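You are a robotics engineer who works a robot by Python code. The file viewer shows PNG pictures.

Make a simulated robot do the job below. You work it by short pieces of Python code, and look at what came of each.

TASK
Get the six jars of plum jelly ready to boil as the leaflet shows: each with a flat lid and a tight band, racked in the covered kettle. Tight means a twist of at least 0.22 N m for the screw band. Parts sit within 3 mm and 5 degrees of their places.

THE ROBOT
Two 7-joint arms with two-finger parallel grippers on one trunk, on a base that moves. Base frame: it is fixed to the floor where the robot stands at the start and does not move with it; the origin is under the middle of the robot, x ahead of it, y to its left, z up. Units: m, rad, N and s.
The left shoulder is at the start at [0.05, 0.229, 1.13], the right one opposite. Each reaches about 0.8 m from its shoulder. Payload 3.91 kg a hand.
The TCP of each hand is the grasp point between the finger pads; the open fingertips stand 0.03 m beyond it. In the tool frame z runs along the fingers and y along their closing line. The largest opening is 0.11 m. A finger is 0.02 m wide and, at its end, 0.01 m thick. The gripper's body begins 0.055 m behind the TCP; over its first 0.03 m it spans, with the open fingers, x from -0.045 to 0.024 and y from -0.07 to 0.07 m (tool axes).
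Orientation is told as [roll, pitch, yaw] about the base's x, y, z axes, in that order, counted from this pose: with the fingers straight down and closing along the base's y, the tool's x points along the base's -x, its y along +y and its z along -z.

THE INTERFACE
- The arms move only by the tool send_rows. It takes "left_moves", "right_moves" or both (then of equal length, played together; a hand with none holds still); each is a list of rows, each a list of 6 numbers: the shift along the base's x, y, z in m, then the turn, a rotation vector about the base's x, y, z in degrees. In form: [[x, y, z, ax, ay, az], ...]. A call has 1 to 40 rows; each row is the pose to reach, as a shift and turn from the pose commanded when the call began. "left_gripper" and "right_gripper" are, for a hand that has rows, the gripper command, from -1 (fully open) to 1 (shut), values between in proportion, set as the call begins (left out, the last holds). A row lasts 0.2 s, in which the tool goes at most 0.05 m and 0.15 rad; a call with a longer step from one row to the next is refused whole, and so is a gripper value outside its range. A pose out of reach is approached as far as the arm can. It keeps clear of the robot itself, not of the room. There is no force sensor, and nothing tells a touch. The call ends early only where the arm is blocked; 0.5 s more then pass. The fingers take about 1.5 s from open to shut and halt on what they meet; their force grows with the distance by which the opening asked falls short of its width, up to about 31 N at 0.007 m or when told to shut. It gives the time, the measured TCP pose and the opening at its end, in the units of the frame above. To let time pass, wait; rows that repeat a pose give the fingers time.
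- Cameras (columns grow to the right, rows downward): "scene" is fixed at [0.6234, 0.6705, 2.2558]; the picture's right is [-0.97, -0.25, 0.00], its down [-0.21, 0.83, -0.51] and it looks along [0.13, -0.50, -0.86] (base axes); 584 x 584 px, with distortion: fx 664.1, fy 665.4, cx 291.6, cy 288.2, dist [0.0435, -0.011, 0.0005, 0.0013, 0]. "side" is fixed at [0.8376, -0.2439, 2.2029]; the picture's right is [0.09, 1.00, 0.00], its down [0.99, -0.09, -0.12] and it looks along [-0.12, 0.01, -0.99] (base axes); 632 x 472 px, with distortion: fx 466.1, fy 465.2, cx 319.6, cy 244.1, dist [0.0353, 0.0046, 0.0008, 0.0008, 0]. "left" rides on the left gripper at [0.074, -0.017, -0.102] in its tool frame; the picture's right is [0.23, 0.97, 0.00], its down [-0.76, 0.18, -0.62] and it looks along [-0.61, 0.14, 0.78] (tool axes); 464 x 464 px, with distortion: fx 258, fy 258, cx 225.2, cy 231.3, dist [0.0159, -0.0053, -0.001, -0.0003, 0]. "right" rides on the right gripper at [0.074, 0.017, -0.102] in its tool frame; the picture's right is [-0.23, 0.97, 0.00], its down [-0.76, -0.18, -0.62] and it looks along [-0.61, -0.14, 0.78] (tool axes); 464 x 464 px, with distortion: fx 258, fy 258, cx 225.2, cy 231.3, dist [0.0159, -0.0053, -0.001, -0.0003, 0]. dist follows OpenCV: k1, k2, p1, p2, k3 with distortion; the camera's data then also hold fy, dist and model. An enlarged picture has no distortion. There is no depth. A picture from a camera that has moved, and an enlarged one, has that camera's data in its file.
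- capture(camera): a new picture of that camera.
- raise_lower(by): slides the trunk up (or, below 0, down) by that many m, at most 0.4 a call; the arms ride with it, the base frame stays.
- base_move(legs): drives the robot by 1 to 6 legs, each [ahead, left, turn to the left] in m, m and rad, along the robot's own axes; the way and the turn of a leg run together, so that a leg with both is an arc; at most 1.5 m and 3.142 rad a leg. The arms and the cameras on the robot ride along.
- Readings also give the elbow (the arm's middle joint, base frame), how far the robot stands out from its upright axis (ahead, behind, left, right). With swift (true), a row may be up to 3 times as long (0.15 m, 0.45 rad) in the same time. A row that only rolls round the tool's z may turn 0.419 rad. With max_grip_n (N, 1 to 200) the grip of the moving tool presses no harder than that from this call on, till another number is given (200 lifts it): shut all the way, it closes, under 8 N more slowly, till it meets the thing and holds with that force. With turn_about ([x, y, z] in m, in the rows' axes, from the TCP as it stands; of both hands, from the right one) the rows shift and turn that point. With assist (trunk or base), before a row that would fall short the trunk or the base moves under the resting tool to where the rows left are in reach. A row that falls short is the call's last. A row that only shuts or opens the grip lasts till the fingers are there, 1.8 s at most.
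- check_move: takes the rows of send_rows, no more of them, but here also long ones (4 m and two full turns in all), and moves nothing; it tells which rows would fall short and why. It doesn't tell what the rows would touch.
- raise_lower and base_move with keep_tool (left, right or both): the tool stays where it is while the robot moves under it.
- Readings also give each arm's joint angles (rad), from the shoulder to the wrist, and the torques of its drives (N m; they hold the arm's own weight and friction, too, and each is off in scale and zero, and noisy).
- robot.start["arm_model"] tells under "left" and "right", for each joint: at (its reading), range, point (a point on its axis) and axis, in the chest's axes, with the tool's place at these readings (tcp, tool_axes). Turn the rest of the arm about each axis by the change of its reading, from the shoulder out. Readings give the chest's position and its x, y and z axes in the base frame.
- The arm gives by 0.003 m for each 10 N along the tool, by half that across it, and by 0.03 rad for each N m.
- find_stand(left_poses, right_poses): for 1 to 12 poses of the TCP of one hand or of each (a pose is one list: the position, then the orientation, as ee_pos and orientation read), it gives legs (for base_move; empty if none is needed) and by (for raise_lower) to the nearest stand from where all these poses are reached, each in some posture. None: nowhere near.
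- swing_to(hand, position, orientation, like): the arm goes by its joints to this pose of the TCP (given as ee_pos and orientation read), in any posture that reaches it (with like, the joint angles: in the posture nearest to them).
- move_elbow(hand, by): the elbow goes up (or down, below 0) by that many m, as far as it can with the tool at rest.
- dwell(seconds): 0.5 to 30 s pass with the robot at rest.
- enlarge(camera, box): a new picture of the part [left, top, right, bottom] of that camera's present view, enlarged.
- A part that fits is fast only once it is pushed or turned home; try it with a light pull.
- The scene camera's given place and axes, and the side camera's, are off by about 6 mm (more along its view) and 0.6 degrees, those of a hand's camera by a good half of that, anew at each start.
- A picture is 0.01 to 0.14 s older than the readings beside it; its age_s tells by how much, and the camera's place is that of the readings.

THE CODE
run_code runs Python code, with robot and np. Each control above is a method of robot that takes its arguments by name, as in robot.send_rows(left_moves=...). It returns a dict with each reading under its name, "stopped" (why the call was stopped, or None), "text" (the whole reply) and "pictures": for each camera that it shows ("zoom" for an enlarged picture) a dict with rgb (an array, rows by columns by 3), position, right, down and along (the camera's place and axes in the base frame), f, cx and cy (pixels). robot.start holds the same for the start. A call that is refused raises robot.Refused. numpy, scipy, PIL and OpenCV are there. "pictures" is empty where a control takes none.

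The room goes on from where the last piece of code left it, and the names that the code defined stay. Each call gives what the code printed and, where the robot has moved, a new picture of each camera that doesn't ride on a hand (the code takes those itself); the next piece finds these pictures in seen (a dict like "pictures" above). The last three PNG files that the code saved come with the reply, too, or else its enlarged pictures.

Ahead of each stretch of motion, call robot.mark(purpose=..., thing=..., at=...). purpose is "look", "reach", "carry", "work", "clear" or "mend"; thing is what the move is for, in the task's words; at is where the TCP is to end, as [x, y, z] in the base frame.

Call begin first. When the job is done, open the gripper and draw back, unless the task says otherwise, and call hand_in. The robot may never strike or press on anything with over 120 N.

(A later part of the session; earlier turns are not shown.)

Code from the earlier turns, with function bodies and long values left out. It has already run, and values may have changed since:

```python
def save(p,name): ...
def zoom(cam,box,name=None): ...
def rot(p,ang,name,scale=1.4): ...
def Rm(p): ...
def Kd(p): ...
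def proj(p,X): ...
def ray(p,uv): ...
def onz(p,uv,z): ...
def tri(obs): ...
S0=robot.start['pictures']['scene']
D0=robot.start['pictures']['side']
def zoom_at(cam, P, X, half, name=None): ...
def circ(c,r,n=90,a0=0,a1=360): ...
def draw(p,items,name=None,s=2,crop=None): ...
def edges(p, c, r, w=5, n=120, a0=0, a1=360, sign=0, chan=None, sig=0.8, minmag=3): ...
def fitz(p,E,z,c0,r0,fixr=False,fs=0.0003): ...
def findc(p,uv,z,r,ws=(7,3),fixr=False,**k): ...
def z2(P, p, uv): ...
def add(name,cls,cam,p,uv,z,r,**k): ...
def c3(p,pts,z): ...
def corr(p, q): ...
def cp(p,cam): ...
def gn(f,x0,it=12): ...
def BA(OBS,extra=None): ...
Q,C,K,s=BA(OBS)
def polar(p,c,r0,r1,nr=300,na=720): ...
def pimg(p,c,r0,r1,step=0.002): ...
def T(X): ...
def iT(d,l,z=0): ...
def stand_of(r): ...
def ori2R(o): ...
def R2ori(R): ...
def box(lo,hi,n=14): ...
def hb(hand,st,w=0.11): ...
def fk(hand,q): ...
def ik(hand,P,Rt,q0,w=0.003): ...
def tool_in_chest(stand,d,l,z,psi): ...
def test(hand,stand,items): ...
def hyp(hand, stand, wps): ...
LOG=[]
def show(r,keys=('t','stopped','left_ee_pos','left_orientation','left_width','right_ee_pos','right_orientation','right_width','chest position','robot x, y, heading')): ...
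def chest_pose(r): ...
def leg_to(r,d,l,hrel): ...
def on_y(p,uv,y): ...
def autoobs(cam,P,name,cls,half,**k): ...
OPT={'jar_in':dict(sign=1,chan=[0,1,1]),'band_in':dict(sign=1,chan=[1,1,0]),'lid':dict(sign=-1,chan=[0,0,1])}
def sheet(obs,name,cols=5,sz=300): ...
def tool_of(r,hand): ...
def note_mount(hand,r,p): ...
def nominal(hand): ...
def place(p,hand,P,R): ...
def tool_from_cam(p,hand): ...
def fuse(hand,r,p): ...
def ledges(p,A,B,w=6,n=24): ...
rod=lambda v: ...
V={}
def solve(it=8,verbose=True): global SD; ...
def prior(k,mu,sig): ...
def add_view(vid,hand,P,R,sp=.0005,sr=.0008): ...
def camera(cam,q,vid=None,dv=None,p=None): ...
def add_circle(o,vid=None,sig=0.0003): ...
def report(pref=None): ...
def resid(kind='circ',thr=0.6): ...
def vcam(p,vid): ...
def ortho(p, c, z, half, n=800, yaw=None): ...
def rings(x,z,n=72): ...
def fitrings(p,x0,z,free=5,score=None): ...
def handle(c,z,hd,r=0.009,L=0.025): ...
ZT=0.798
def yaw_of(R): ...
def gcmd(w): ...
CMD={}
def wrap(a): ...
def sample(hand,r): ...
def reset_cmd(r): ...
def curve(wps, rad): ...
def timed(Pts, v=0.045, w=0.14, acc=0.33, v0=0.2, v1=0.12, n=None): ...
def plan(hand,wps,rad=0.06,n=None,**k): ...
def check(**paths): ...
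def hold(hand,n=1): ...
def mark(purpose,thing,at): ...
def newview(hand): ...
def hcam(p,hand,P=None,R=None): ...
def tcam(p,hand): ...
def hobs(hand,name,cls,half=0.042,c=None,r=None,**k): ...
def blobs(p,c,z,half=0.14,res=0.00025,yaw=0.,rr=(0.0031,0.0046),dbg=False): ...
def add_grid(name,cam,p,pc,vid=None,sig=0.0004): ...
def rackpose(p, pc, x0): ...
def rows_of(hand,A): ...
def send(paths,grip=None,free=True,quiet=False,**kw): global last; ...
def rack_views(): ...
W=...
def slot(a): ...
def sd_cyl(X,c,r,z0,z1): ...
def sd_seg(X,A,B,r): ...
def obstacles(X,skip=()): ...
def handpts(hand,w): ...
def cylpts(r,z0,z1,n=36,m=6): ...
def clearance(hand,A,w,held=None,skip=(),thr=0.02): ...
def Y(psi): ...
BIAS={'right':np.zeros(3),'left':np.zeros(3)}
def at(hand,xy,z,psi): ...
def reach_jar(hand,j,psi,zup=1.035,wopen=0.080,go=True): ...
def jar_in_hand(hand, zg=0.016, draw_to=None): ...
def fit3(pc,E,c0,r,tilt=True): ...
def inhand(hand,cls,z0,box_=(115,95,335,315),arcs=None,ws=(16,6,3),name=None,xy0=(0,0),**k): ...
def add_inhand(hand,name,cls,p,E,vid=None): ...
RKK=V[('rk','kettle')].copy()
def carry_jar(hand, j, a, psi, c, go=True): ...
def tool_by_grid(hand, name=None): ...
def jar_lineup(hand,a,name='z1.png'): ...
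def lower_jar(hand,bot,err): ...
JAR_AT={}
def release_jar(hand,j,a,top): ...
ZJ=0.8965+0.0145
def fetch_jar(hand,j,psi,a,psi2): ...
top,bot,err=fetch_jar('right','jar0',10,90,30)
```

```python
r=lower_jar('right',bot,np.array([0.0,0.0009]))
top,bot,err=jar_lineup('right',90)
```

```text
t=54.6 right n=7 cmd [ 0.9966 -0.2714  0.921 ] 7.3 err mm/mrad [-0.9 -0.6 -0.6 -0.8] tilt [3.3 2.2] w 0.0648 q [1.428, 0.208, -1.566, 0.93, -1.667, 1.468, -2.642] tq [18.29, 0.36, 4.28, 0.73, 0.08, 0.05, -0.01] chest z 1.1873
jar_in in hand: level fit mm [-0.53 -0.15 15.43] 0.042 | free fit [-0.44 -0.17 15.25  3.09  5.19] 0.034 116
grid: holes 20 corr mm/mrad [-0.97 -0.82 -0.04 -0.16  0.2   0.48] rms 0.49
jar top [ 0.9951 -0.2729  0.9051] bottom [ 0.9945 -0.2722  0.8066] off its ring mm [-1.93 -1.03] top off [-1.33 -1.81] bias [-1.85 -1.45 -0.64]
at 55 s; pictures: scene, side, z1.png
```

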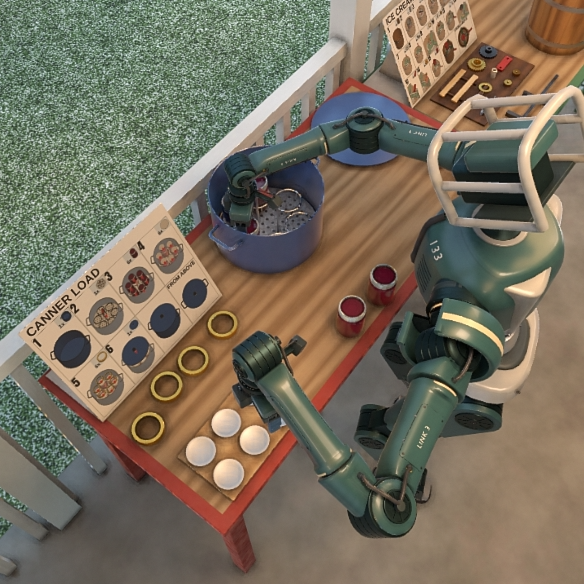

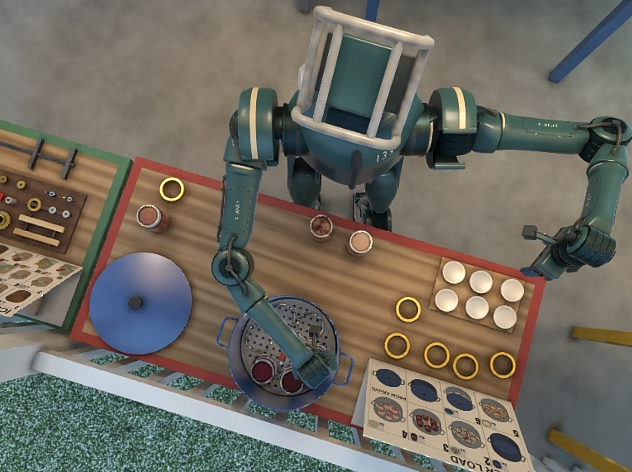

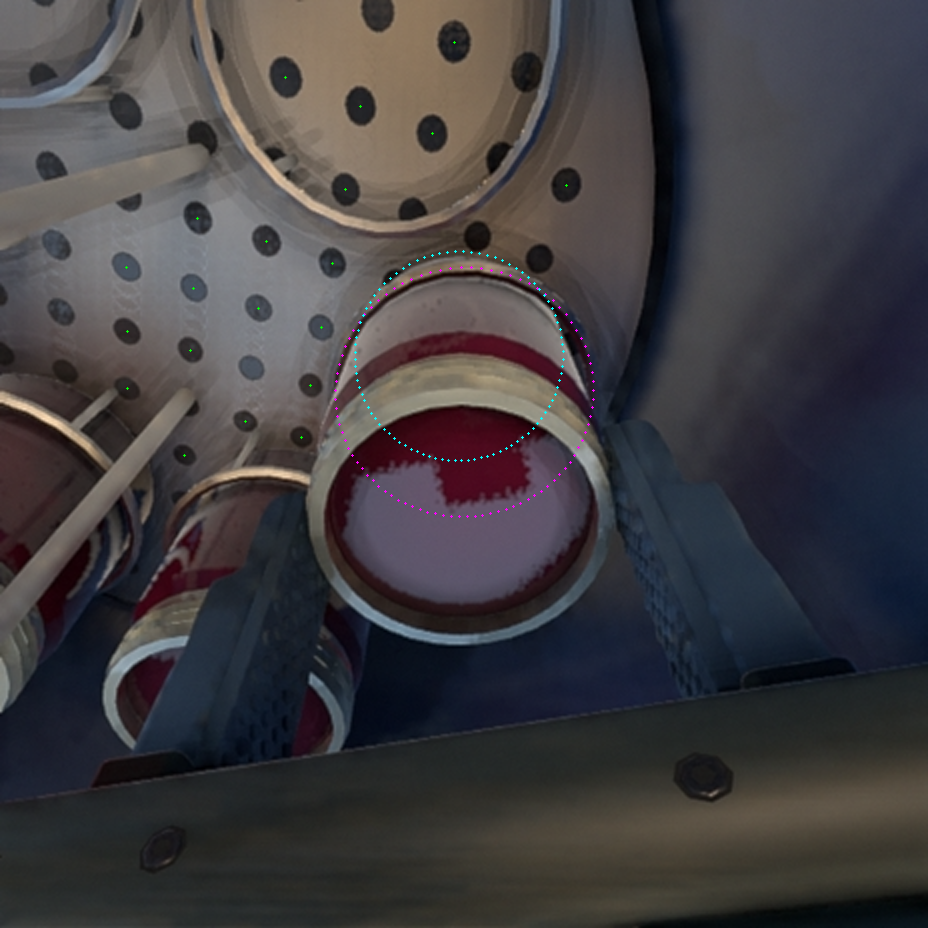

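```python
s0=CMD['right'].copy(); a=s0+[0.0016,0.0016,0.0,0]; b=a+[0,0,-0.0018,0]
mark('carry','jar',b)
r=send({'right':np.array([a,(a+b)/2,b])},free=False)
top,bot,err=jar_lineup('right',90)
```

```text
t=55.3 right n=3 cmd [ 0.9982 -0.2698  0.9192] 7.3 err mm/mrad [-0.2 -0.6  0.9 -0.7] tilt [3.3 0.3] w 0.0648 q [1.426, 0.195, -1.566, 0.908, -1.667, 1.466, -2.651] tq [16.84, -0.36, 3.53, 0.85, -0.02, -0.12, 0.03] chest z 1.1874
jar_in in hand: level fit mm [-0.54 -0.15 15.43] 0.042 | free fit [-0.45 -0.17 15.27  2.71  5.51] 0.036 116
grid: holes 22 corr mm/mrad [-1.31 -1.22 -0.12 -0.15  0.32 -0.1 ] rms 0.61
jar top [ 0.9971 -0.2717  0.9046] bottom [ 0.9967 -0.2709  0.8061] off its ring mm [0.26 0.22] top off [ 0.66 -0.6 ] bias [-1.49 -1.84  0.75]
at 55 s; pictures: scene, side, z1.png
```

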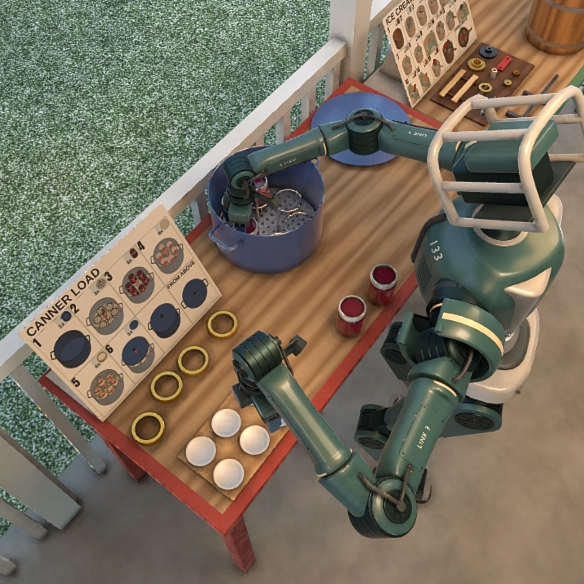

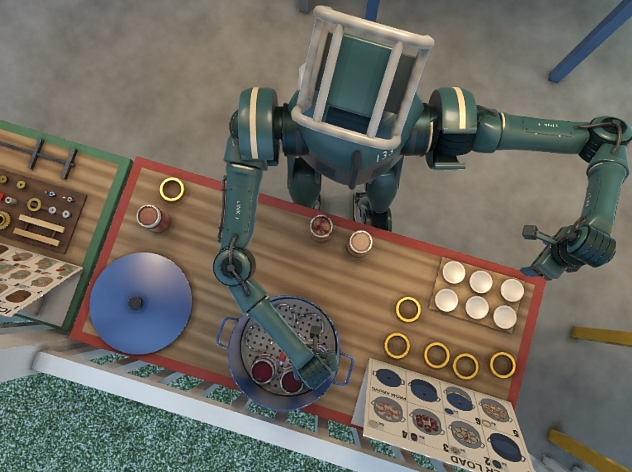

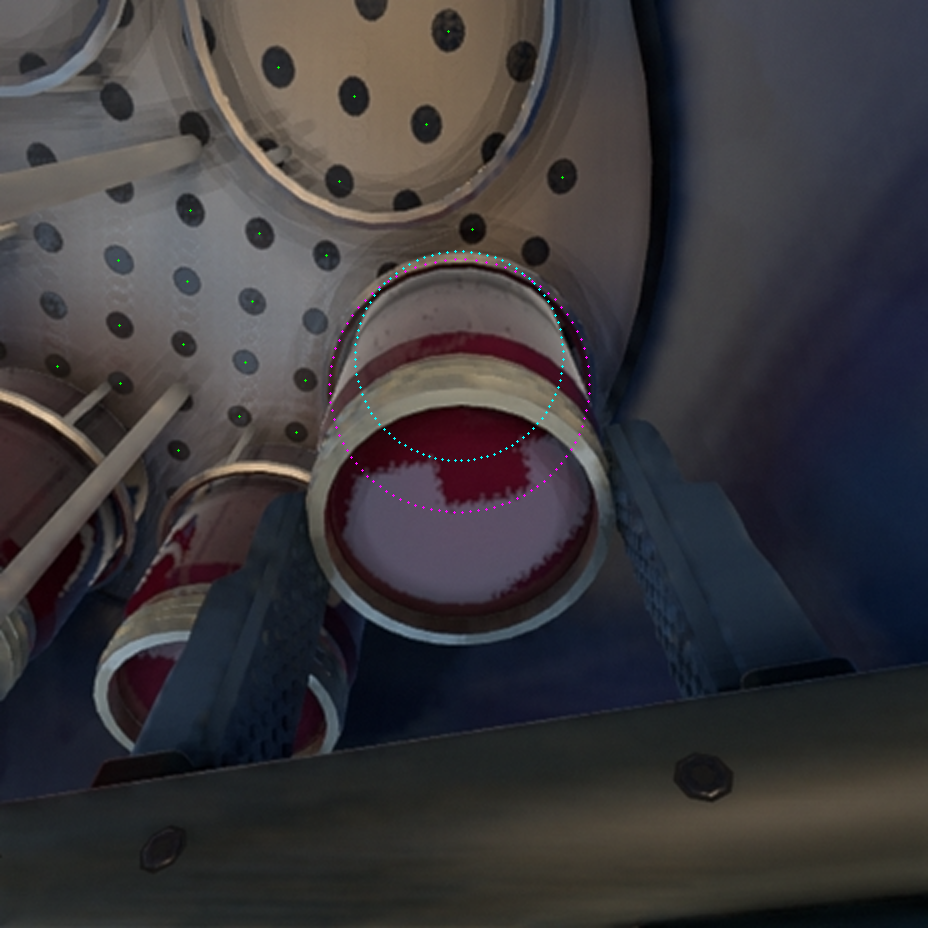

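```python
def release_jar(hand,j,a,top,w=0.074):
    W['jars'][j]=np.r_[top[:2],0.806]; JAR_AT[a]=j
    mark('clear','jar',np.r_[CMD[hand][:2],1.035])
    return send({hand:hold(hand)},grip={hand:gcmd(w)},free=False,quiet=True)
def reach_jar(hand,j,psi,zup=1.035,wopen=0.074,go=True):
    s0=CMD[hand].copy(); s0[2]=zup; g=at(hand,C[j],ZJ,psi); a=g.copy(); a[2]=zup
    s1=CMD[hand].copy(); s1[2]=0.965; a1=g.copy(); a1[2]=0.95
    A=plan(hand,[s1,s0,a,a1,g],rad=[0.01,0.035,0.04,0.01],v0=0.12); cl=clearance(hand,A,0.074); ck=check(**{hand:A}); print(len(A),cl,ck)
    assert 'every row' in ck
    return A,g
BIAS['right']=np.array([-0.0007,-0.0005,-0.0010])
release_jar('right','jar0',90,top,0.073)
top,bot,err=fetch_jar('right','jar3',-75,270,-90)
```

```text
21 {('hand', 'kettle'): (0.0023, 0.922), ('hand', 'kettle handle'): (0.0191, 0.938), ('hand', 'jar0'): (0.0025, 0.928), ('hand', 'jar1'): (0.0076, 0.919), ('hand', 'jar3'): (0.0035, 0.922)} every row is in reach
t=60.6 right n=21 cmd [ 0.6316 -0.2191  0.912 ] -97.7 err mm/mrad [ 0.2 -0.1 -0.8 -2.4] tilt [ 0.7 -1.3] w 0.0729 q [1.374, 0.478, -1.789, 2.438, -1.922, 1.51, 0.454] tq [9.08, 0.79, 3.03, 1.64, -0.02, -0.1, -0.05] chest z 1.1858
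jar_in in hand: level fit mm [-0.74 -1.77 14.67] 0.035 | free fit [-0.75 -1.75 14.69 -0.41 -1.92] 0.031 116
width 0.0648 61.3
jar_in in hand: level fit mm [-0.61 -0.18 14.39] 0.041 | free fit [-0.65 -0.15 14.46 -0.78 -5.52] 0.03 116
19 {('held', 'table'): (0.0011, 0.912), ('held', 'jar4'): (0.0172, 0.983)} every row is in reach
t=65.5 right n=19 cmd [ 0.929  -0.4281  0.9624] -112.7 err mm/mrad [-0.1 -1.4 -2.4  3.5] tilt [2.3 4.5] w 0.0648 q [1.461, 0.735, -1.515, 1.401, -1.644, 1.543, -0.614] tq [15.98, 0.2, 5.24, 0.37, 0.07, 0.07, 0.0] chest z 1.1873
jar_in in hand: level fit mm [-0.56 -0.18 14.37] 0.048 | free fit [-0.62 -0.15 14.48 -1.49 -5.72] 0.034 116
grid: holes 19 corr mm/mrad [-0.06  0.17  0.26  0.07 -0.02 -0.09] rms 0.27
jar top [ 0.9284 -0.4298  0.9458] bottom [ 0.9274 -0.4295  0.8473] off its ring mm [-0.51 -0.41] top off [ 0.51 -0.72] bias [-0.15 -1.23 -2.15]
at 66 s; pictures: scene, side, z1.png
```

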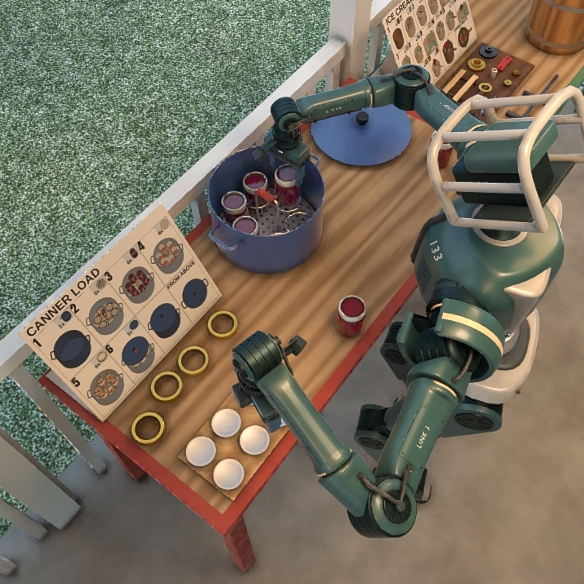

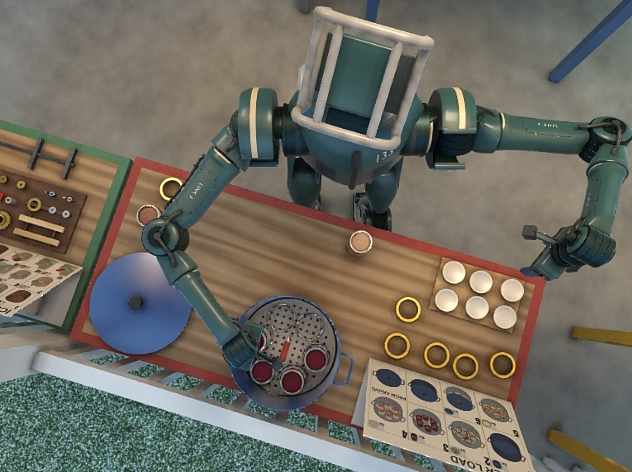

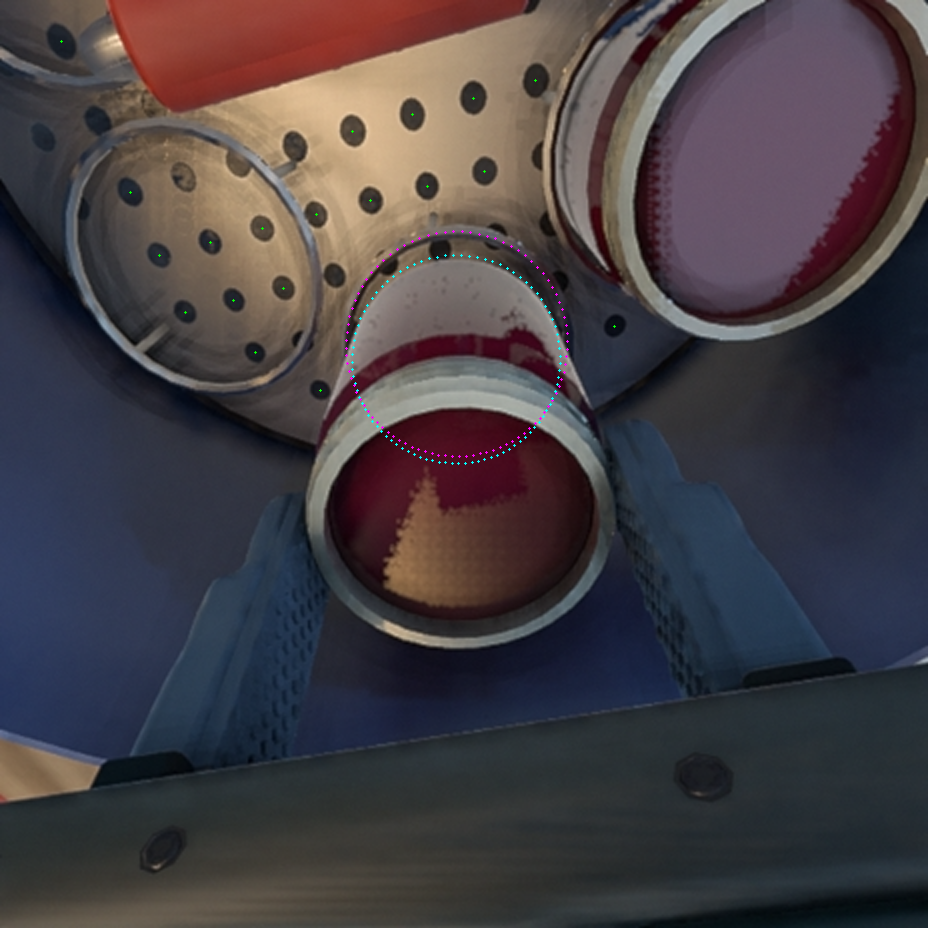

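```python
def lower_jar(hand,top,err):
    s0=CMD[hand].copy(); a=s0+[-err[0],-err[1],-0.007,0]; b=s0+[-err[0],-err[1],0.9043-top[2]-0.0016,0]
    mark('carry','jar',b)
    return send({hand:plan(hand,[a,b],rad=0.003,v=0.012,acc=0.3,v0=0.3,v1=0.2)},free=False)
r=lower_jar('right',top,np.array([-0.0003,-0.0005]))
top,bot,err=jar_lineup('right',270)
```

```text
t=67.3 right n=7 cmd [ 0.9293 -0.4276  0.9193] -112.7 err mm/mrad [ 0.4  0.1 -0.6  4.2] tilt [2.2 0.7] w 0.0648 q [1.391, 0.717, -1.536, 1.37, -1.686, 1.464, -0.621] tq [15.17, 0.76, 4.71, 0.95, 0.09, -0.07, 0.06] chest z 1.1874
jar_in in hand: level fit mm [-0.54 -0.16 14.33] 0.041 | free fit [-0.63 -0.15 14.48 -2.25 -5.2 ] 0.033 116
grid: holes 20 corr mm/mrad [ 0.17 -1.1   0.15 -0.37 -0.04 -0.76] rms 0.41
jar top [ 0.9295 -0.4291  0.9044] bottom [ 0.9289 -0.4289  0.8059] off its ring mm [0.99 0.2 ] top off [1.62 0.03] bias [ 0.6  -0.97 -0.44]
at 67 s; pictures: scene, side, z1.png
```

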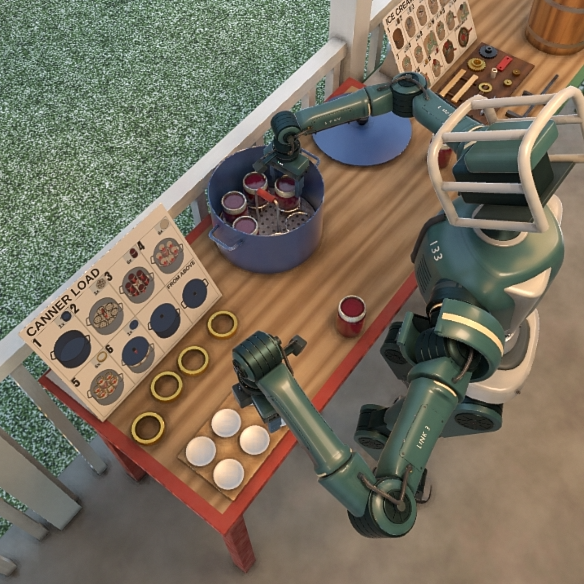

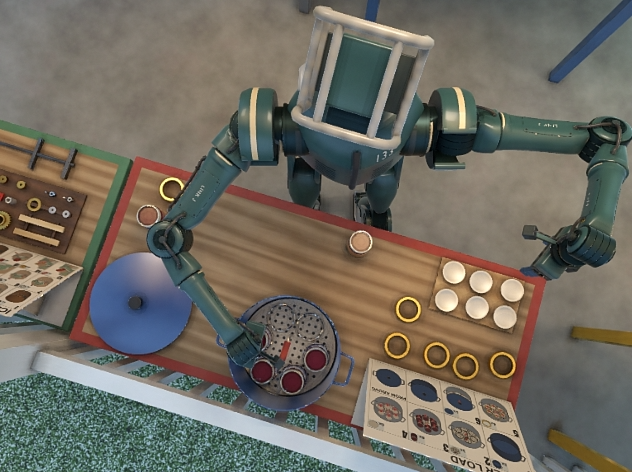

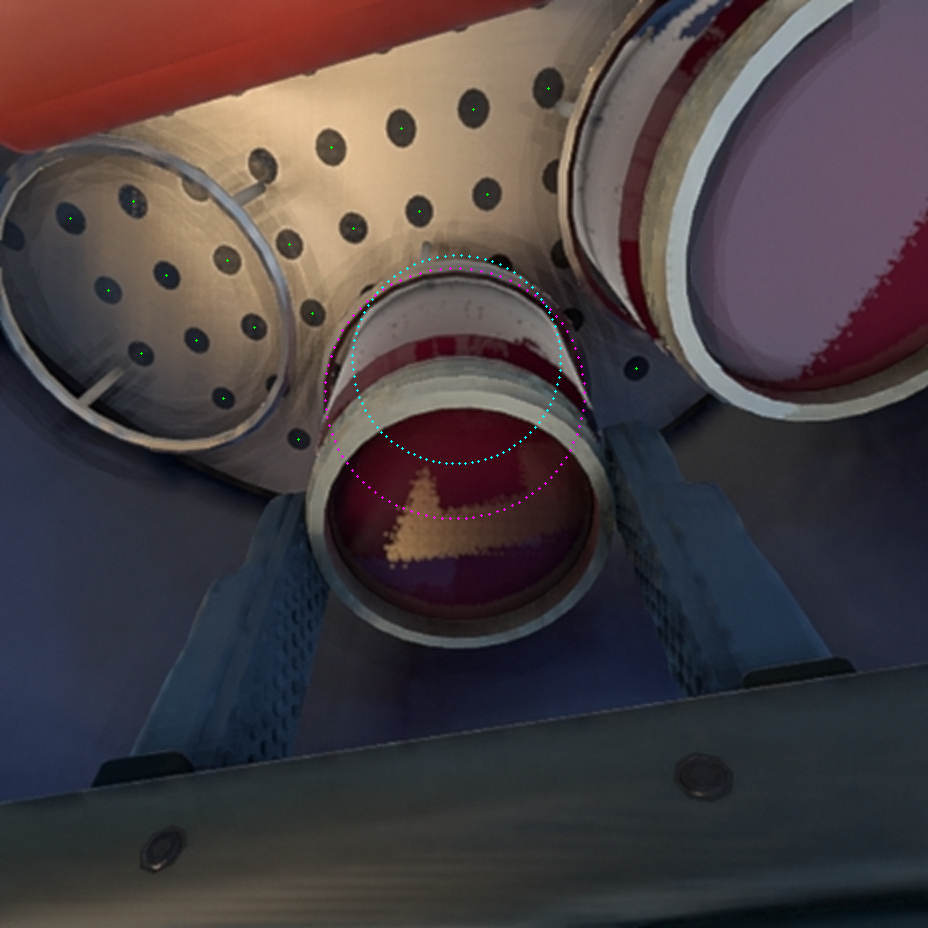

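```python
release_jar('right','jar3',270,top,0.076)
top,bot,err=fetch_jar('right','jar5',-120,210,-150)
```

```text
19 {('hand', 'jar3'): (0.0035, 0.928), ('hand', 'jar4'): (0.0063, 0.919), ('hand', 'jar5'): (0.0041, 0.912)} every row is in reach
t=72.2 right n=19 cmd [ 0.5534 -0.7043  0.912 ] -142.7 err mm/mrad [-0.9 -1.4 -0.5 -2.1] tilt [ 0.1 -0.1] w 0.0756 q [1.541, 2.096, -1.84, 1.948, -1.669, 1.292, -0.885] tq [0.09, 0.18, 4.14, 0.4, 0.09, -0.09, -0.05] chest z 1.1876
jar_in in hand: level fit mm [-0.2  -0.89 15.14] 0.029 | free fit [-0.14 -0.86 15.02  2.41 -1.12] 0.027 116
width 0.0643 73.2
jar_in in hand: level fit mm [-0.24 -0.17 14.95] 0.031 | free fit [-0.19 -0.15 14.85  1.89 -1.29] 0.03 116
21 {('held', 'table'): (0.0006, 0.912), ('held', 'rack handle'): (0.0199, 0.963), ('held', 'jar3'): (0.0188, 0.963), ('held', 'kettle'): (0.0178, 1.099)} every row is in reach
t=77.8 right n=21 cmd [ 0.8776 -0.3595  0.9629] -172.7 err mm/mrad [-0.2 -0.7 -1.3 -1.4] tilt [-0.  -0.3] w 0.0643 q [1.436, 0.735, -1.511, 1.688, -1.674, 1.552, 0.723] tq [14.94, 0.86, 5.5, 0.62, 0.01, 0.02, -0.02] chest z 1.1906
jar_in in hand: level fit mm [-0.11 -0.16 17.65] 0.032 | free fit [-0.17 -0.16 17.75 -1.87 -1.54] 0.033 116
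grid: holes 14 corr mm/mrad [ 0.72 -1.82 -0.29 -0.57 -0.15  0.1 ] rms 0.69
jar top [ 0.878  -0.3619  0.9436] bottom [ 0.8778 -0.3618  0.8451] off its ring mm [ 1.16 -1.93] top off [ 1.32 -2.  ] bias [ 0.54 -2.49 -1.6 ]
at 78 s; pictures: scene, side, z1.png
```

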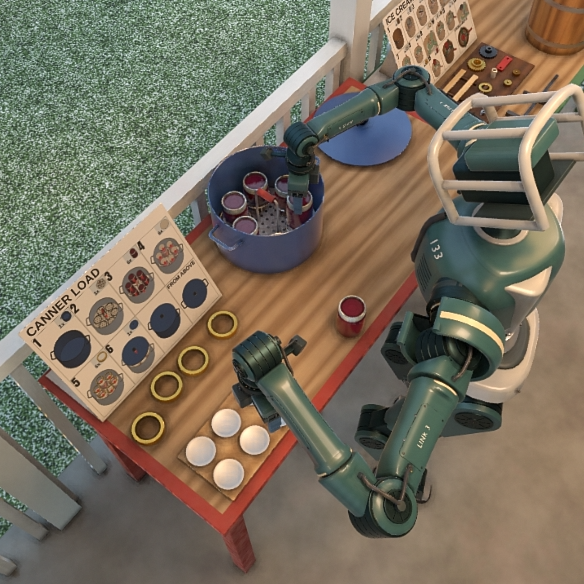

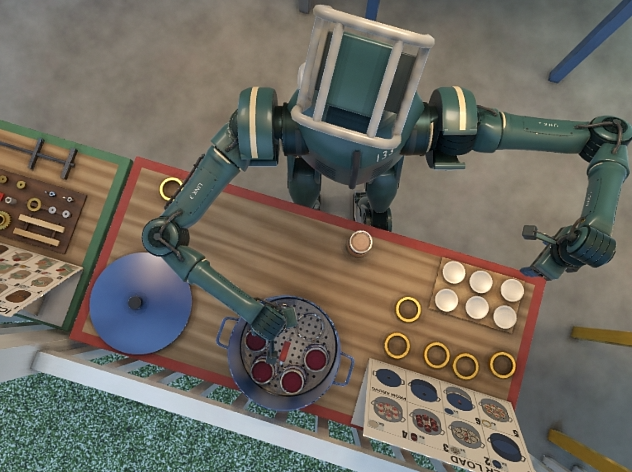

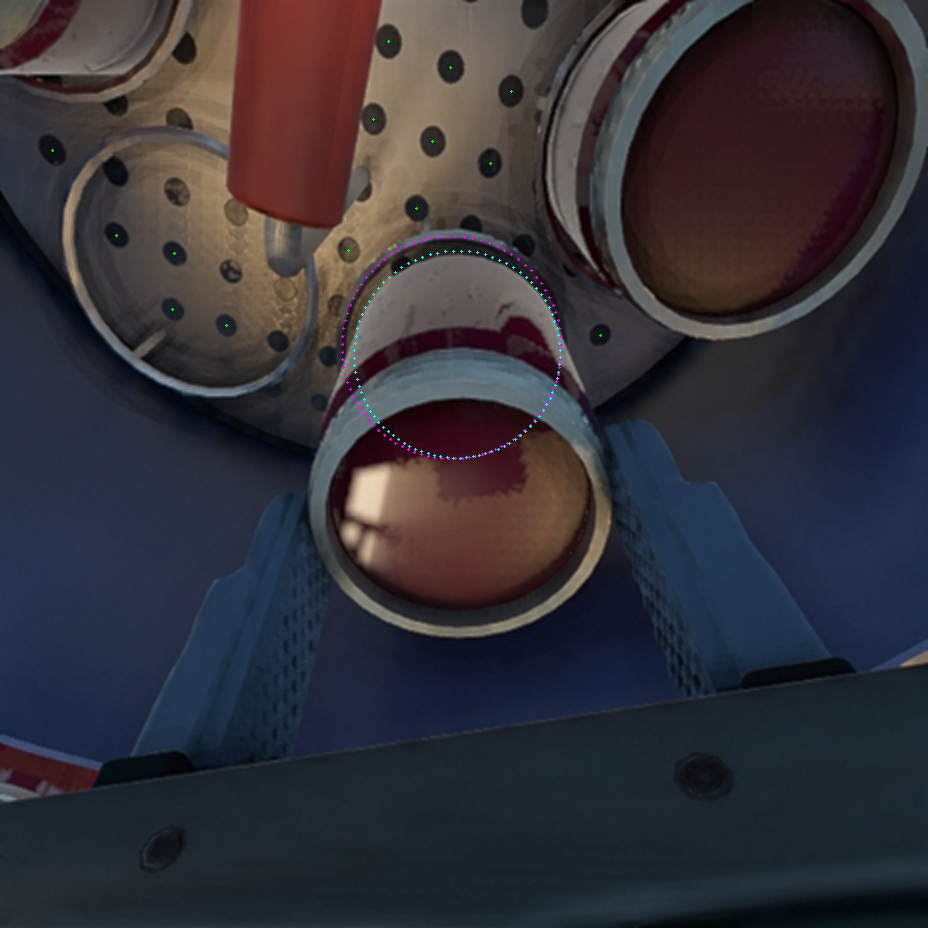

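```python
def side_rack():
    p=zoom_at('side',D0,RKK[:3],0.16); pc=cp(p,'d'); X,U=blobs(pc,RKK,RKK[2]); c_,s_=np.cos(RKK[3]),np.sin(RKK[3]); B=np.array([[c_,s_],[-s_,c_]]); g_=V['grid'][0]
    loc=(X[:,:2]-RKK[:2])@B.T/g_; ij=np.round(loc); ok=np.abs(loc-ij).max(1)<0.25; G=g_*ij[ok]@B; D=X[ok,:2]-RKK[:2]-G
    Am=np.zeros((len(G),2,3)); Am[:,0,0]=1; Am[:,1,1]=1; Am[:,0,2]=-G[:,1]; Am[:,1,2]=G[:,0]
    q=np.linalg.lstsq(Am.reshape(-1,3),D.ravel(),rcond=None)[0]; print('rack moved mm/mrad',np.round(q*1000,2),ok.sum()); return q
def side_jar(a,z=0.9043,cls='jar_in',cam='side',**k):
    c=np.r_[W['jars'][JAR_AT[a]][:2],z]; P0,ck={'side':(D0,'d'),'scene':(S0,'s')}[cam]; p=zoom_at(cam,P0,c,0.05); kk=dict(OPT[cls]); kk.update(k)
    cc,rr,E,q=findc(cp(p,ck),c,z,K[cls][1],ws=(10,5,3),**kk); print(a,cam,cls,cc,round(rr,4),len(E),np.round(q,4),'off ring mm',np.round((cc[:2]-slot(a))*1000,2)); return cc,p,E
side_rack()
for a in (330,30,90): side_jar(a)
r=lower_jar('right',top,np.array([0.0008,-0.0014]))
top,bot,err=jar_lineup('right',210)
```

```text
rack moved mm/mrad [ 0.    0.04 -0.32] 27
330 side jar_in [ 1.0138 -0.419   0.9043] 0.0283 114 [1.     0.0001] off ring mm [0.38 0.33]
30 side jar_in [ 1.0487 -0.3411  0.9043] 0.0283 120 [1. 0.] off ring mm [ 0.97 -0.78]
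90 side jar_in [ 0.9971 -0.2713  0.9043] 0.0283 120 [1. 0.] off ring mm [ 0.59 -0.17]
t=79.5 right n=6 cmd [ 0.8768 -0.3581  0.922 ] -172.7 err mm/mrad [-0.7 -0.6  0.3 -1.2] tilt [ 0.  -2.1] w 0.0643 q [1.391, 0.726, -1.567, 1.67, -1.717, 1.468, 0.726] tq [13.9, 0.65, 5.28, 0.52, 0.01, 0.1, -0.04] chest z 1.1905
jar_in in hand: level fit mm [-0.11 -0.15 17.64] 0.032 | free fit [-0.16 -0.16 17.74 -1.84 -1.24] 0.034 116
grid: holes 13 corr mm/mrad [ 0.85 -1.53 -0.35 -0.41 -0.07 -0.09] rms 0.63
jar top [ 0.8768 -0.3602  0.9042] bottom [ 0.8768 -0.3601  0.8057] off its ring mm [ 0.15 -0.2 ] top off [ 0.13 -0.27] bias [ 0.11 -2.16 -0.07]
at 79 s; pictures: scene, side, z1.png
```

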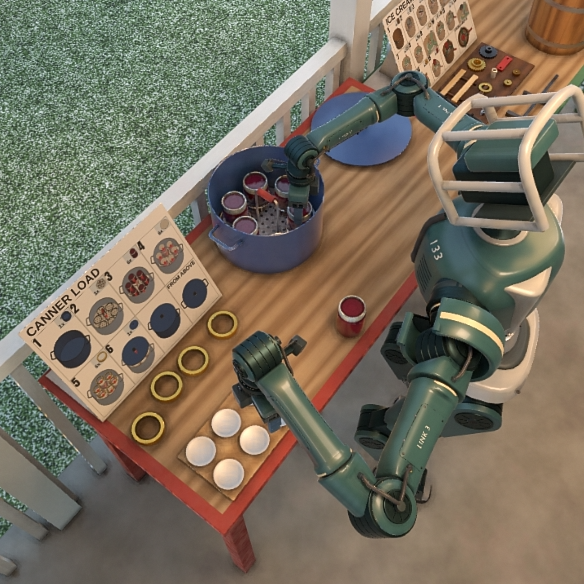

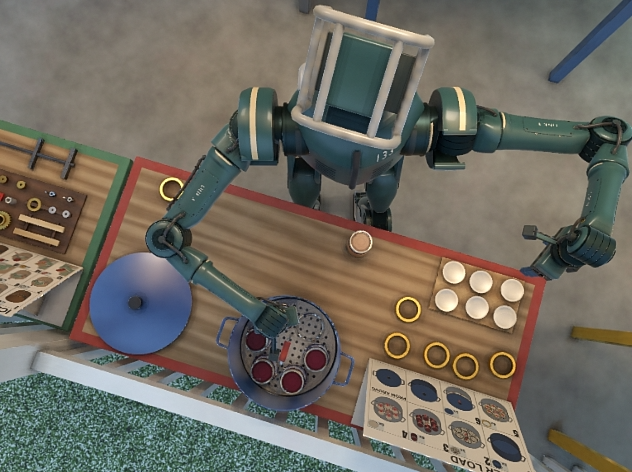

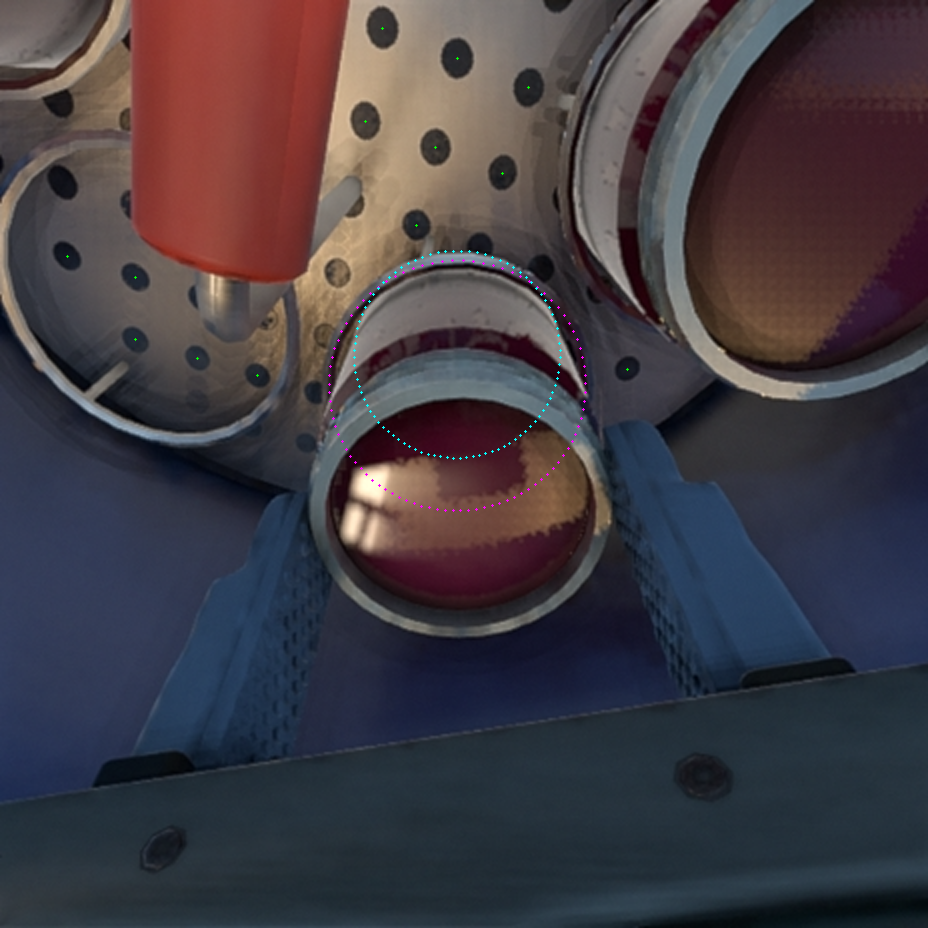

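```python
BIAS['right']=np.array([-0.0003,-0.001,-0.0010])
release_jar('right','jar5',210,top,0.076)
top,bot,err=fetch_jar('right','jar2',-160,150,-205)
```

```text
15 {('hand', 'jar3'): (0.0108, 0.922), ('hand', 'jar5'): (0.0022, 0.931), ('hand', 'jar2'): (0.0032, 0.912)} every row is in reach
t=83.5 right n=15 cmd [ 0.6872 -0.1119  0.912 ] -182.7 err mm/mrad [-1.8  1.2  0.2 -0.4] tilt [ 2.  -1.7] w 0.0765 q [1.403, 0.117, -1.749, 2.032, -1.812, 1.47, 1.888] tq [10.62, -0.65, 4.26, 0.87, -0.02, -0.05, -0.06] chest z 1.1922
jar_in in hand: level fit mm [ 0.14  1.11 16.03] 0.033 | free fit [ 0.14  1.11 16.03 -0.03  0.95] 0.032 116
width 0.0642 84.5
jar_in in hand: level fit mm [-0.28 -0.14 15.62] 0.037 | free fit [-0.3  -0.18 15.65 -0.78  5.37] 0.036 116
17 {('held', 'table'): (-0.0001, 0.912), ('held', 'kettle'): (0.0167, 1.098), ('held', 'jar0'): (0.0183, 0.984), ('held', 'jar5'): (0.0192, 0.984)} every row is in reach
t=88.3 right n=17 cmd [ 0.9113 -0.2802  0.9636] -227.7 err mm/mrad [ 0.1 -1.  -1.2  0.2] tilt [-2.4  2.1] w 0.0 q [1.468, 0.471, -1.548, 1.491, -1.662, 1.543, 1.752] tq [14.18, 0.74, 4.36, 0.75, -0.02, -0.07, 0.02] chest z 1.1922
jar_in in hand: level fit mm [-0.62  0.19 13.67] 0.036 | free fit [   6.23   -0.67   -0.48  119.26 -187.95] 0.009 6
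grid: holes 11 corr mm/mrad [ 0.08 -1.98  0.34 -0.42 -0.11 -0.37] rms 0.66
jar top [ 0.9162 -0.2873  0.9633] bottom [ 0.9376 -0.2839  0.8647] off its ring mm [26.67 -2.94] top off [ 5.27 -6.42] bias [ 0.19 -2.95 -0.82]
at 88 s; pictures: scene, side, z1.png
```

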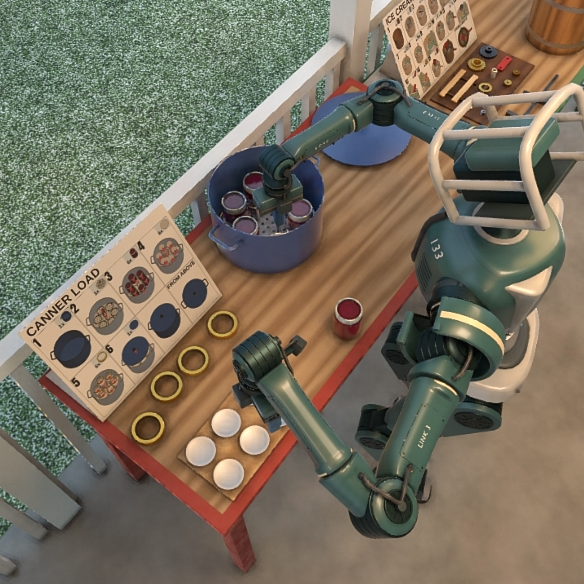

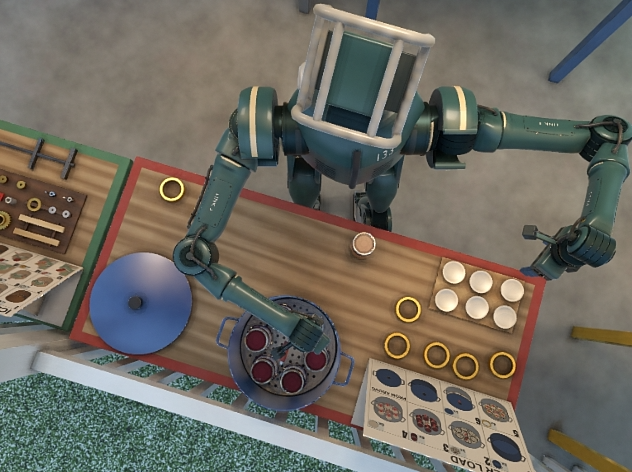

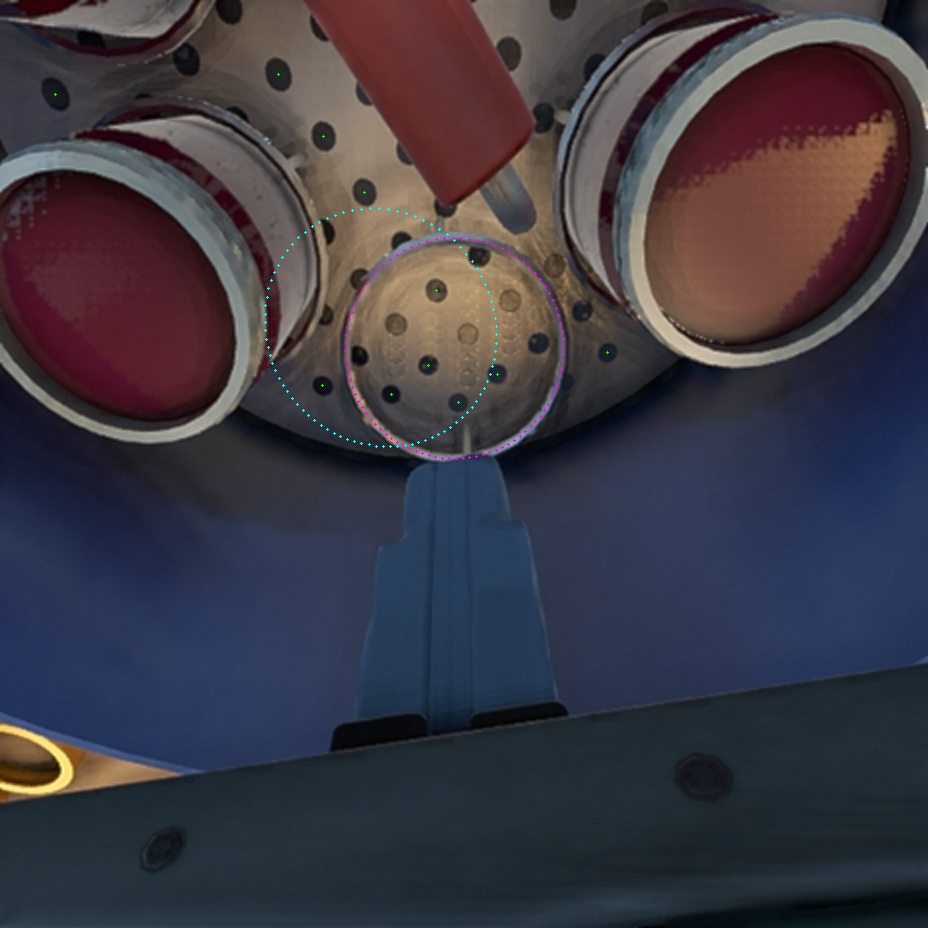

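```python
c0=onz(cp(D0,'d'),(364,243),0.8965)
p=zoom_at('side',D0,c0,0.08,'z1.png'); cc,rr,E,q=findc(cp(p,'d'),c0,0.8965,K['jar_in'][1],ws=(12,6,3),**OPT['jar_in']); print(cc,rr,q,(cc[:2]-C['jar2'])*1000)
p=zoom_at('scene',S0,c0-[0,0,.04],0.09,'z2.png'); c2,rr,E,q=findc(cp(p,'s'),cc,0.8965,K['jar_in'][1],ws=(12,6,3),**OPT['jar_in']); print(c2,rr,q)
C['jar2b']=(cc[:2]+c2[:2])/2; W['jars'].pop('jar2'); W['jars']['jar2b']=np.r_[C['jar2b'],ZT]
# finger outline from the shut fingers
p=zoom('right',[160,170,290,300]); pc=tcam(p,'right')
def on_x(uv,x):
    v=ray(pc,uv)[0]; return pc['position']+v*(x-pc['position'][0])/v[0]
q=dict(pc); q['rgb']=np.clip(p['rgb']*1.5,0,255).astype(np.uint8)
draw(q,[np.array([[.0097,y,z] for y in (-.01,.01) for z in np.arange(-.05,.031,.005)]),np.array([[.0097,y,z] for y in (-.015,.015) for z in np.arange(-.05,.031,.005)]),np.array([[.0097,y,z] for y in (-.02,.02) for z in np.arange(-.05,.031,.005)])],'z3.png');
```

```text
[ 0.6932 -0.1046  0.8965] 0.02835083926388776 (np.float64(1.0), np.float64(7.447477013614948e-05)) [6.296  8.3484]
[ 0.6931 -0.1046  0.8965] 0.0283090792438327 (np.float64(1.0), np.float64(4.793627630170865e-05))
at 88 s; pictures: z1.png, z2.png, z3.png
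```

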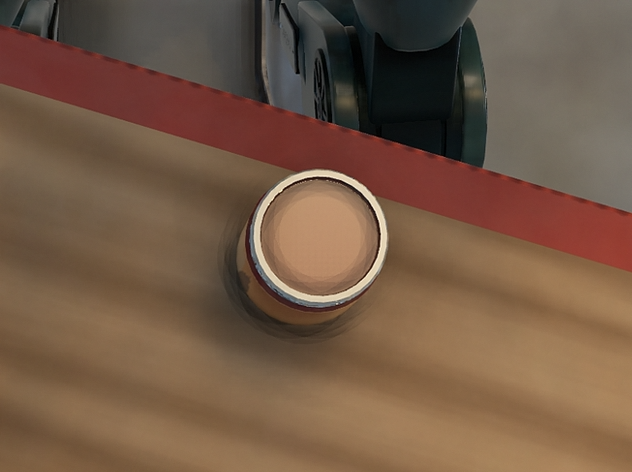

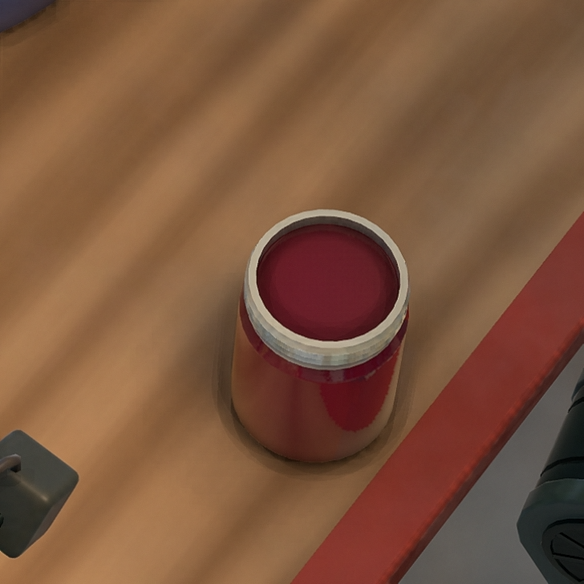

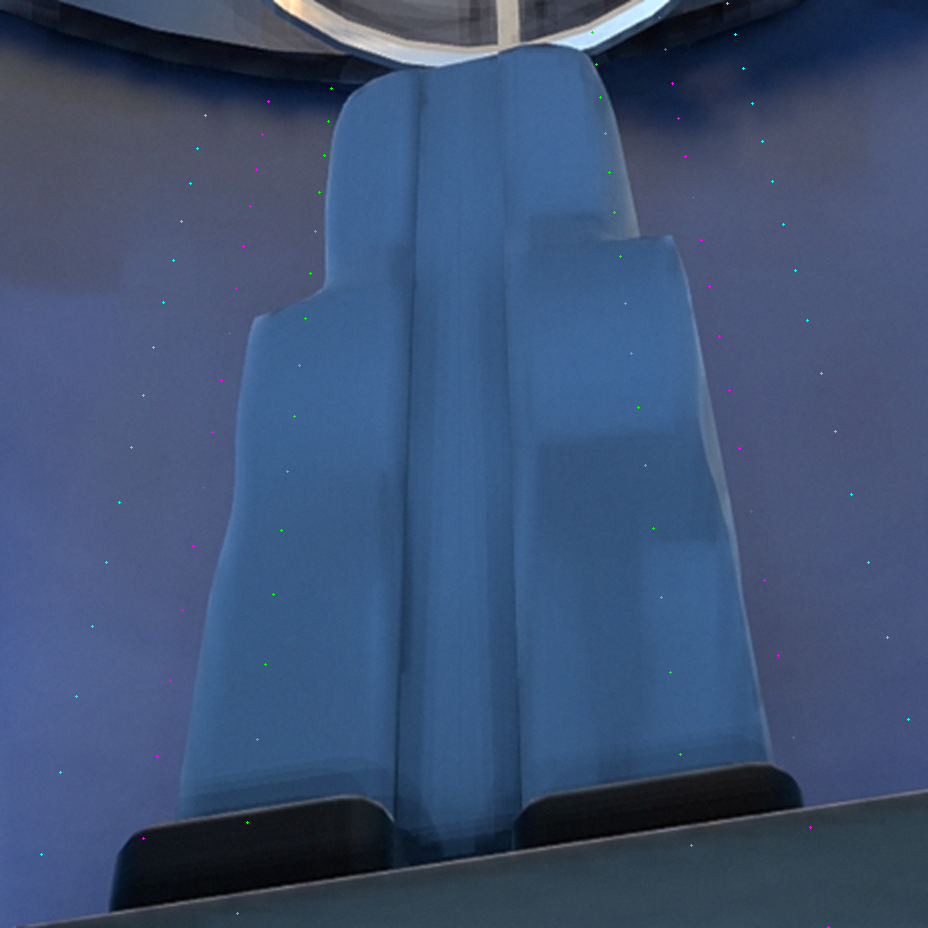

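```python
def handpts(hand,w):
    P=[]
    for s_ in (-1,1):
        for lo,hi in [([-.01,w/2,.008],[.01,w/2+.0102,.03]),([-.01,w/2,-.04],[.01,w/2+.0142,.008]),([-.013,w/2,-.06],[.013,w/2+.015,-.04])]: P.append(box(lo,hi,7)*[1,s_,1])
    P.append(box([-.024,-.056,-.11],[.024,.056,-.055],12)); P.append(box([-.045,-.02,-.12],[-.024,.02,-.065],5))
    sy=-1 if hand=='left' else 1; P.append(box([.06,sy*.02-.02,-.135],[.105,sy*.02+.02,-.092],5))
    return np.vstack(P)
hand='right'; ZJ=0.8965-0.008
s0=CMD[hand].copy(); s0[2]=1.035; g=at(hand,C['jar2b'],ZJ,-190); a=g.copy(); a[2]=1.035; a1=g.copy(); a1[2]=0.945
A=plan(hand,[s0,a,a1,g],rad=[0.035,0.04,0.01],v0=0.12); print(len(A),clearance(hand,A,0.082),check(right=A))
mark('mend','jar',g)
send({hand:A},grip={hand:gcmd(0.082)})
xt,c,p,E=inhand(hand,'jar_in',-0.008,box_=(100,110,350,360),arcs=[(-58,58),(122,238)],name='z1.png')
```

```text
14 {('hand', 'jar2b'): (0.006, 0.889)} every row is in reach
t=91.5 right n=14 cmd [ 0.6934 -0.1036  0.8895] -212.7 err mm/mrad [-0.6  2.1 -1.1 -5.3] tilt [-1.2 -6. ] w 0.0816 q [1.363, 0.091, -1.787, 1.962, -1.859, 1.44, 2.388] tq [10.53, -0.78, 4.2, 1.32, 0.0, 0.02, 0.01] chest z 1.1925
jar_in in hand: level fit mm [-0.48  0.91 -7.37] 0.036 | free fit [-0.64  0.86 -7.14 -4.47  1.75] 0.033 116
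at 91 s; pictures: scene, side, z1.png
```

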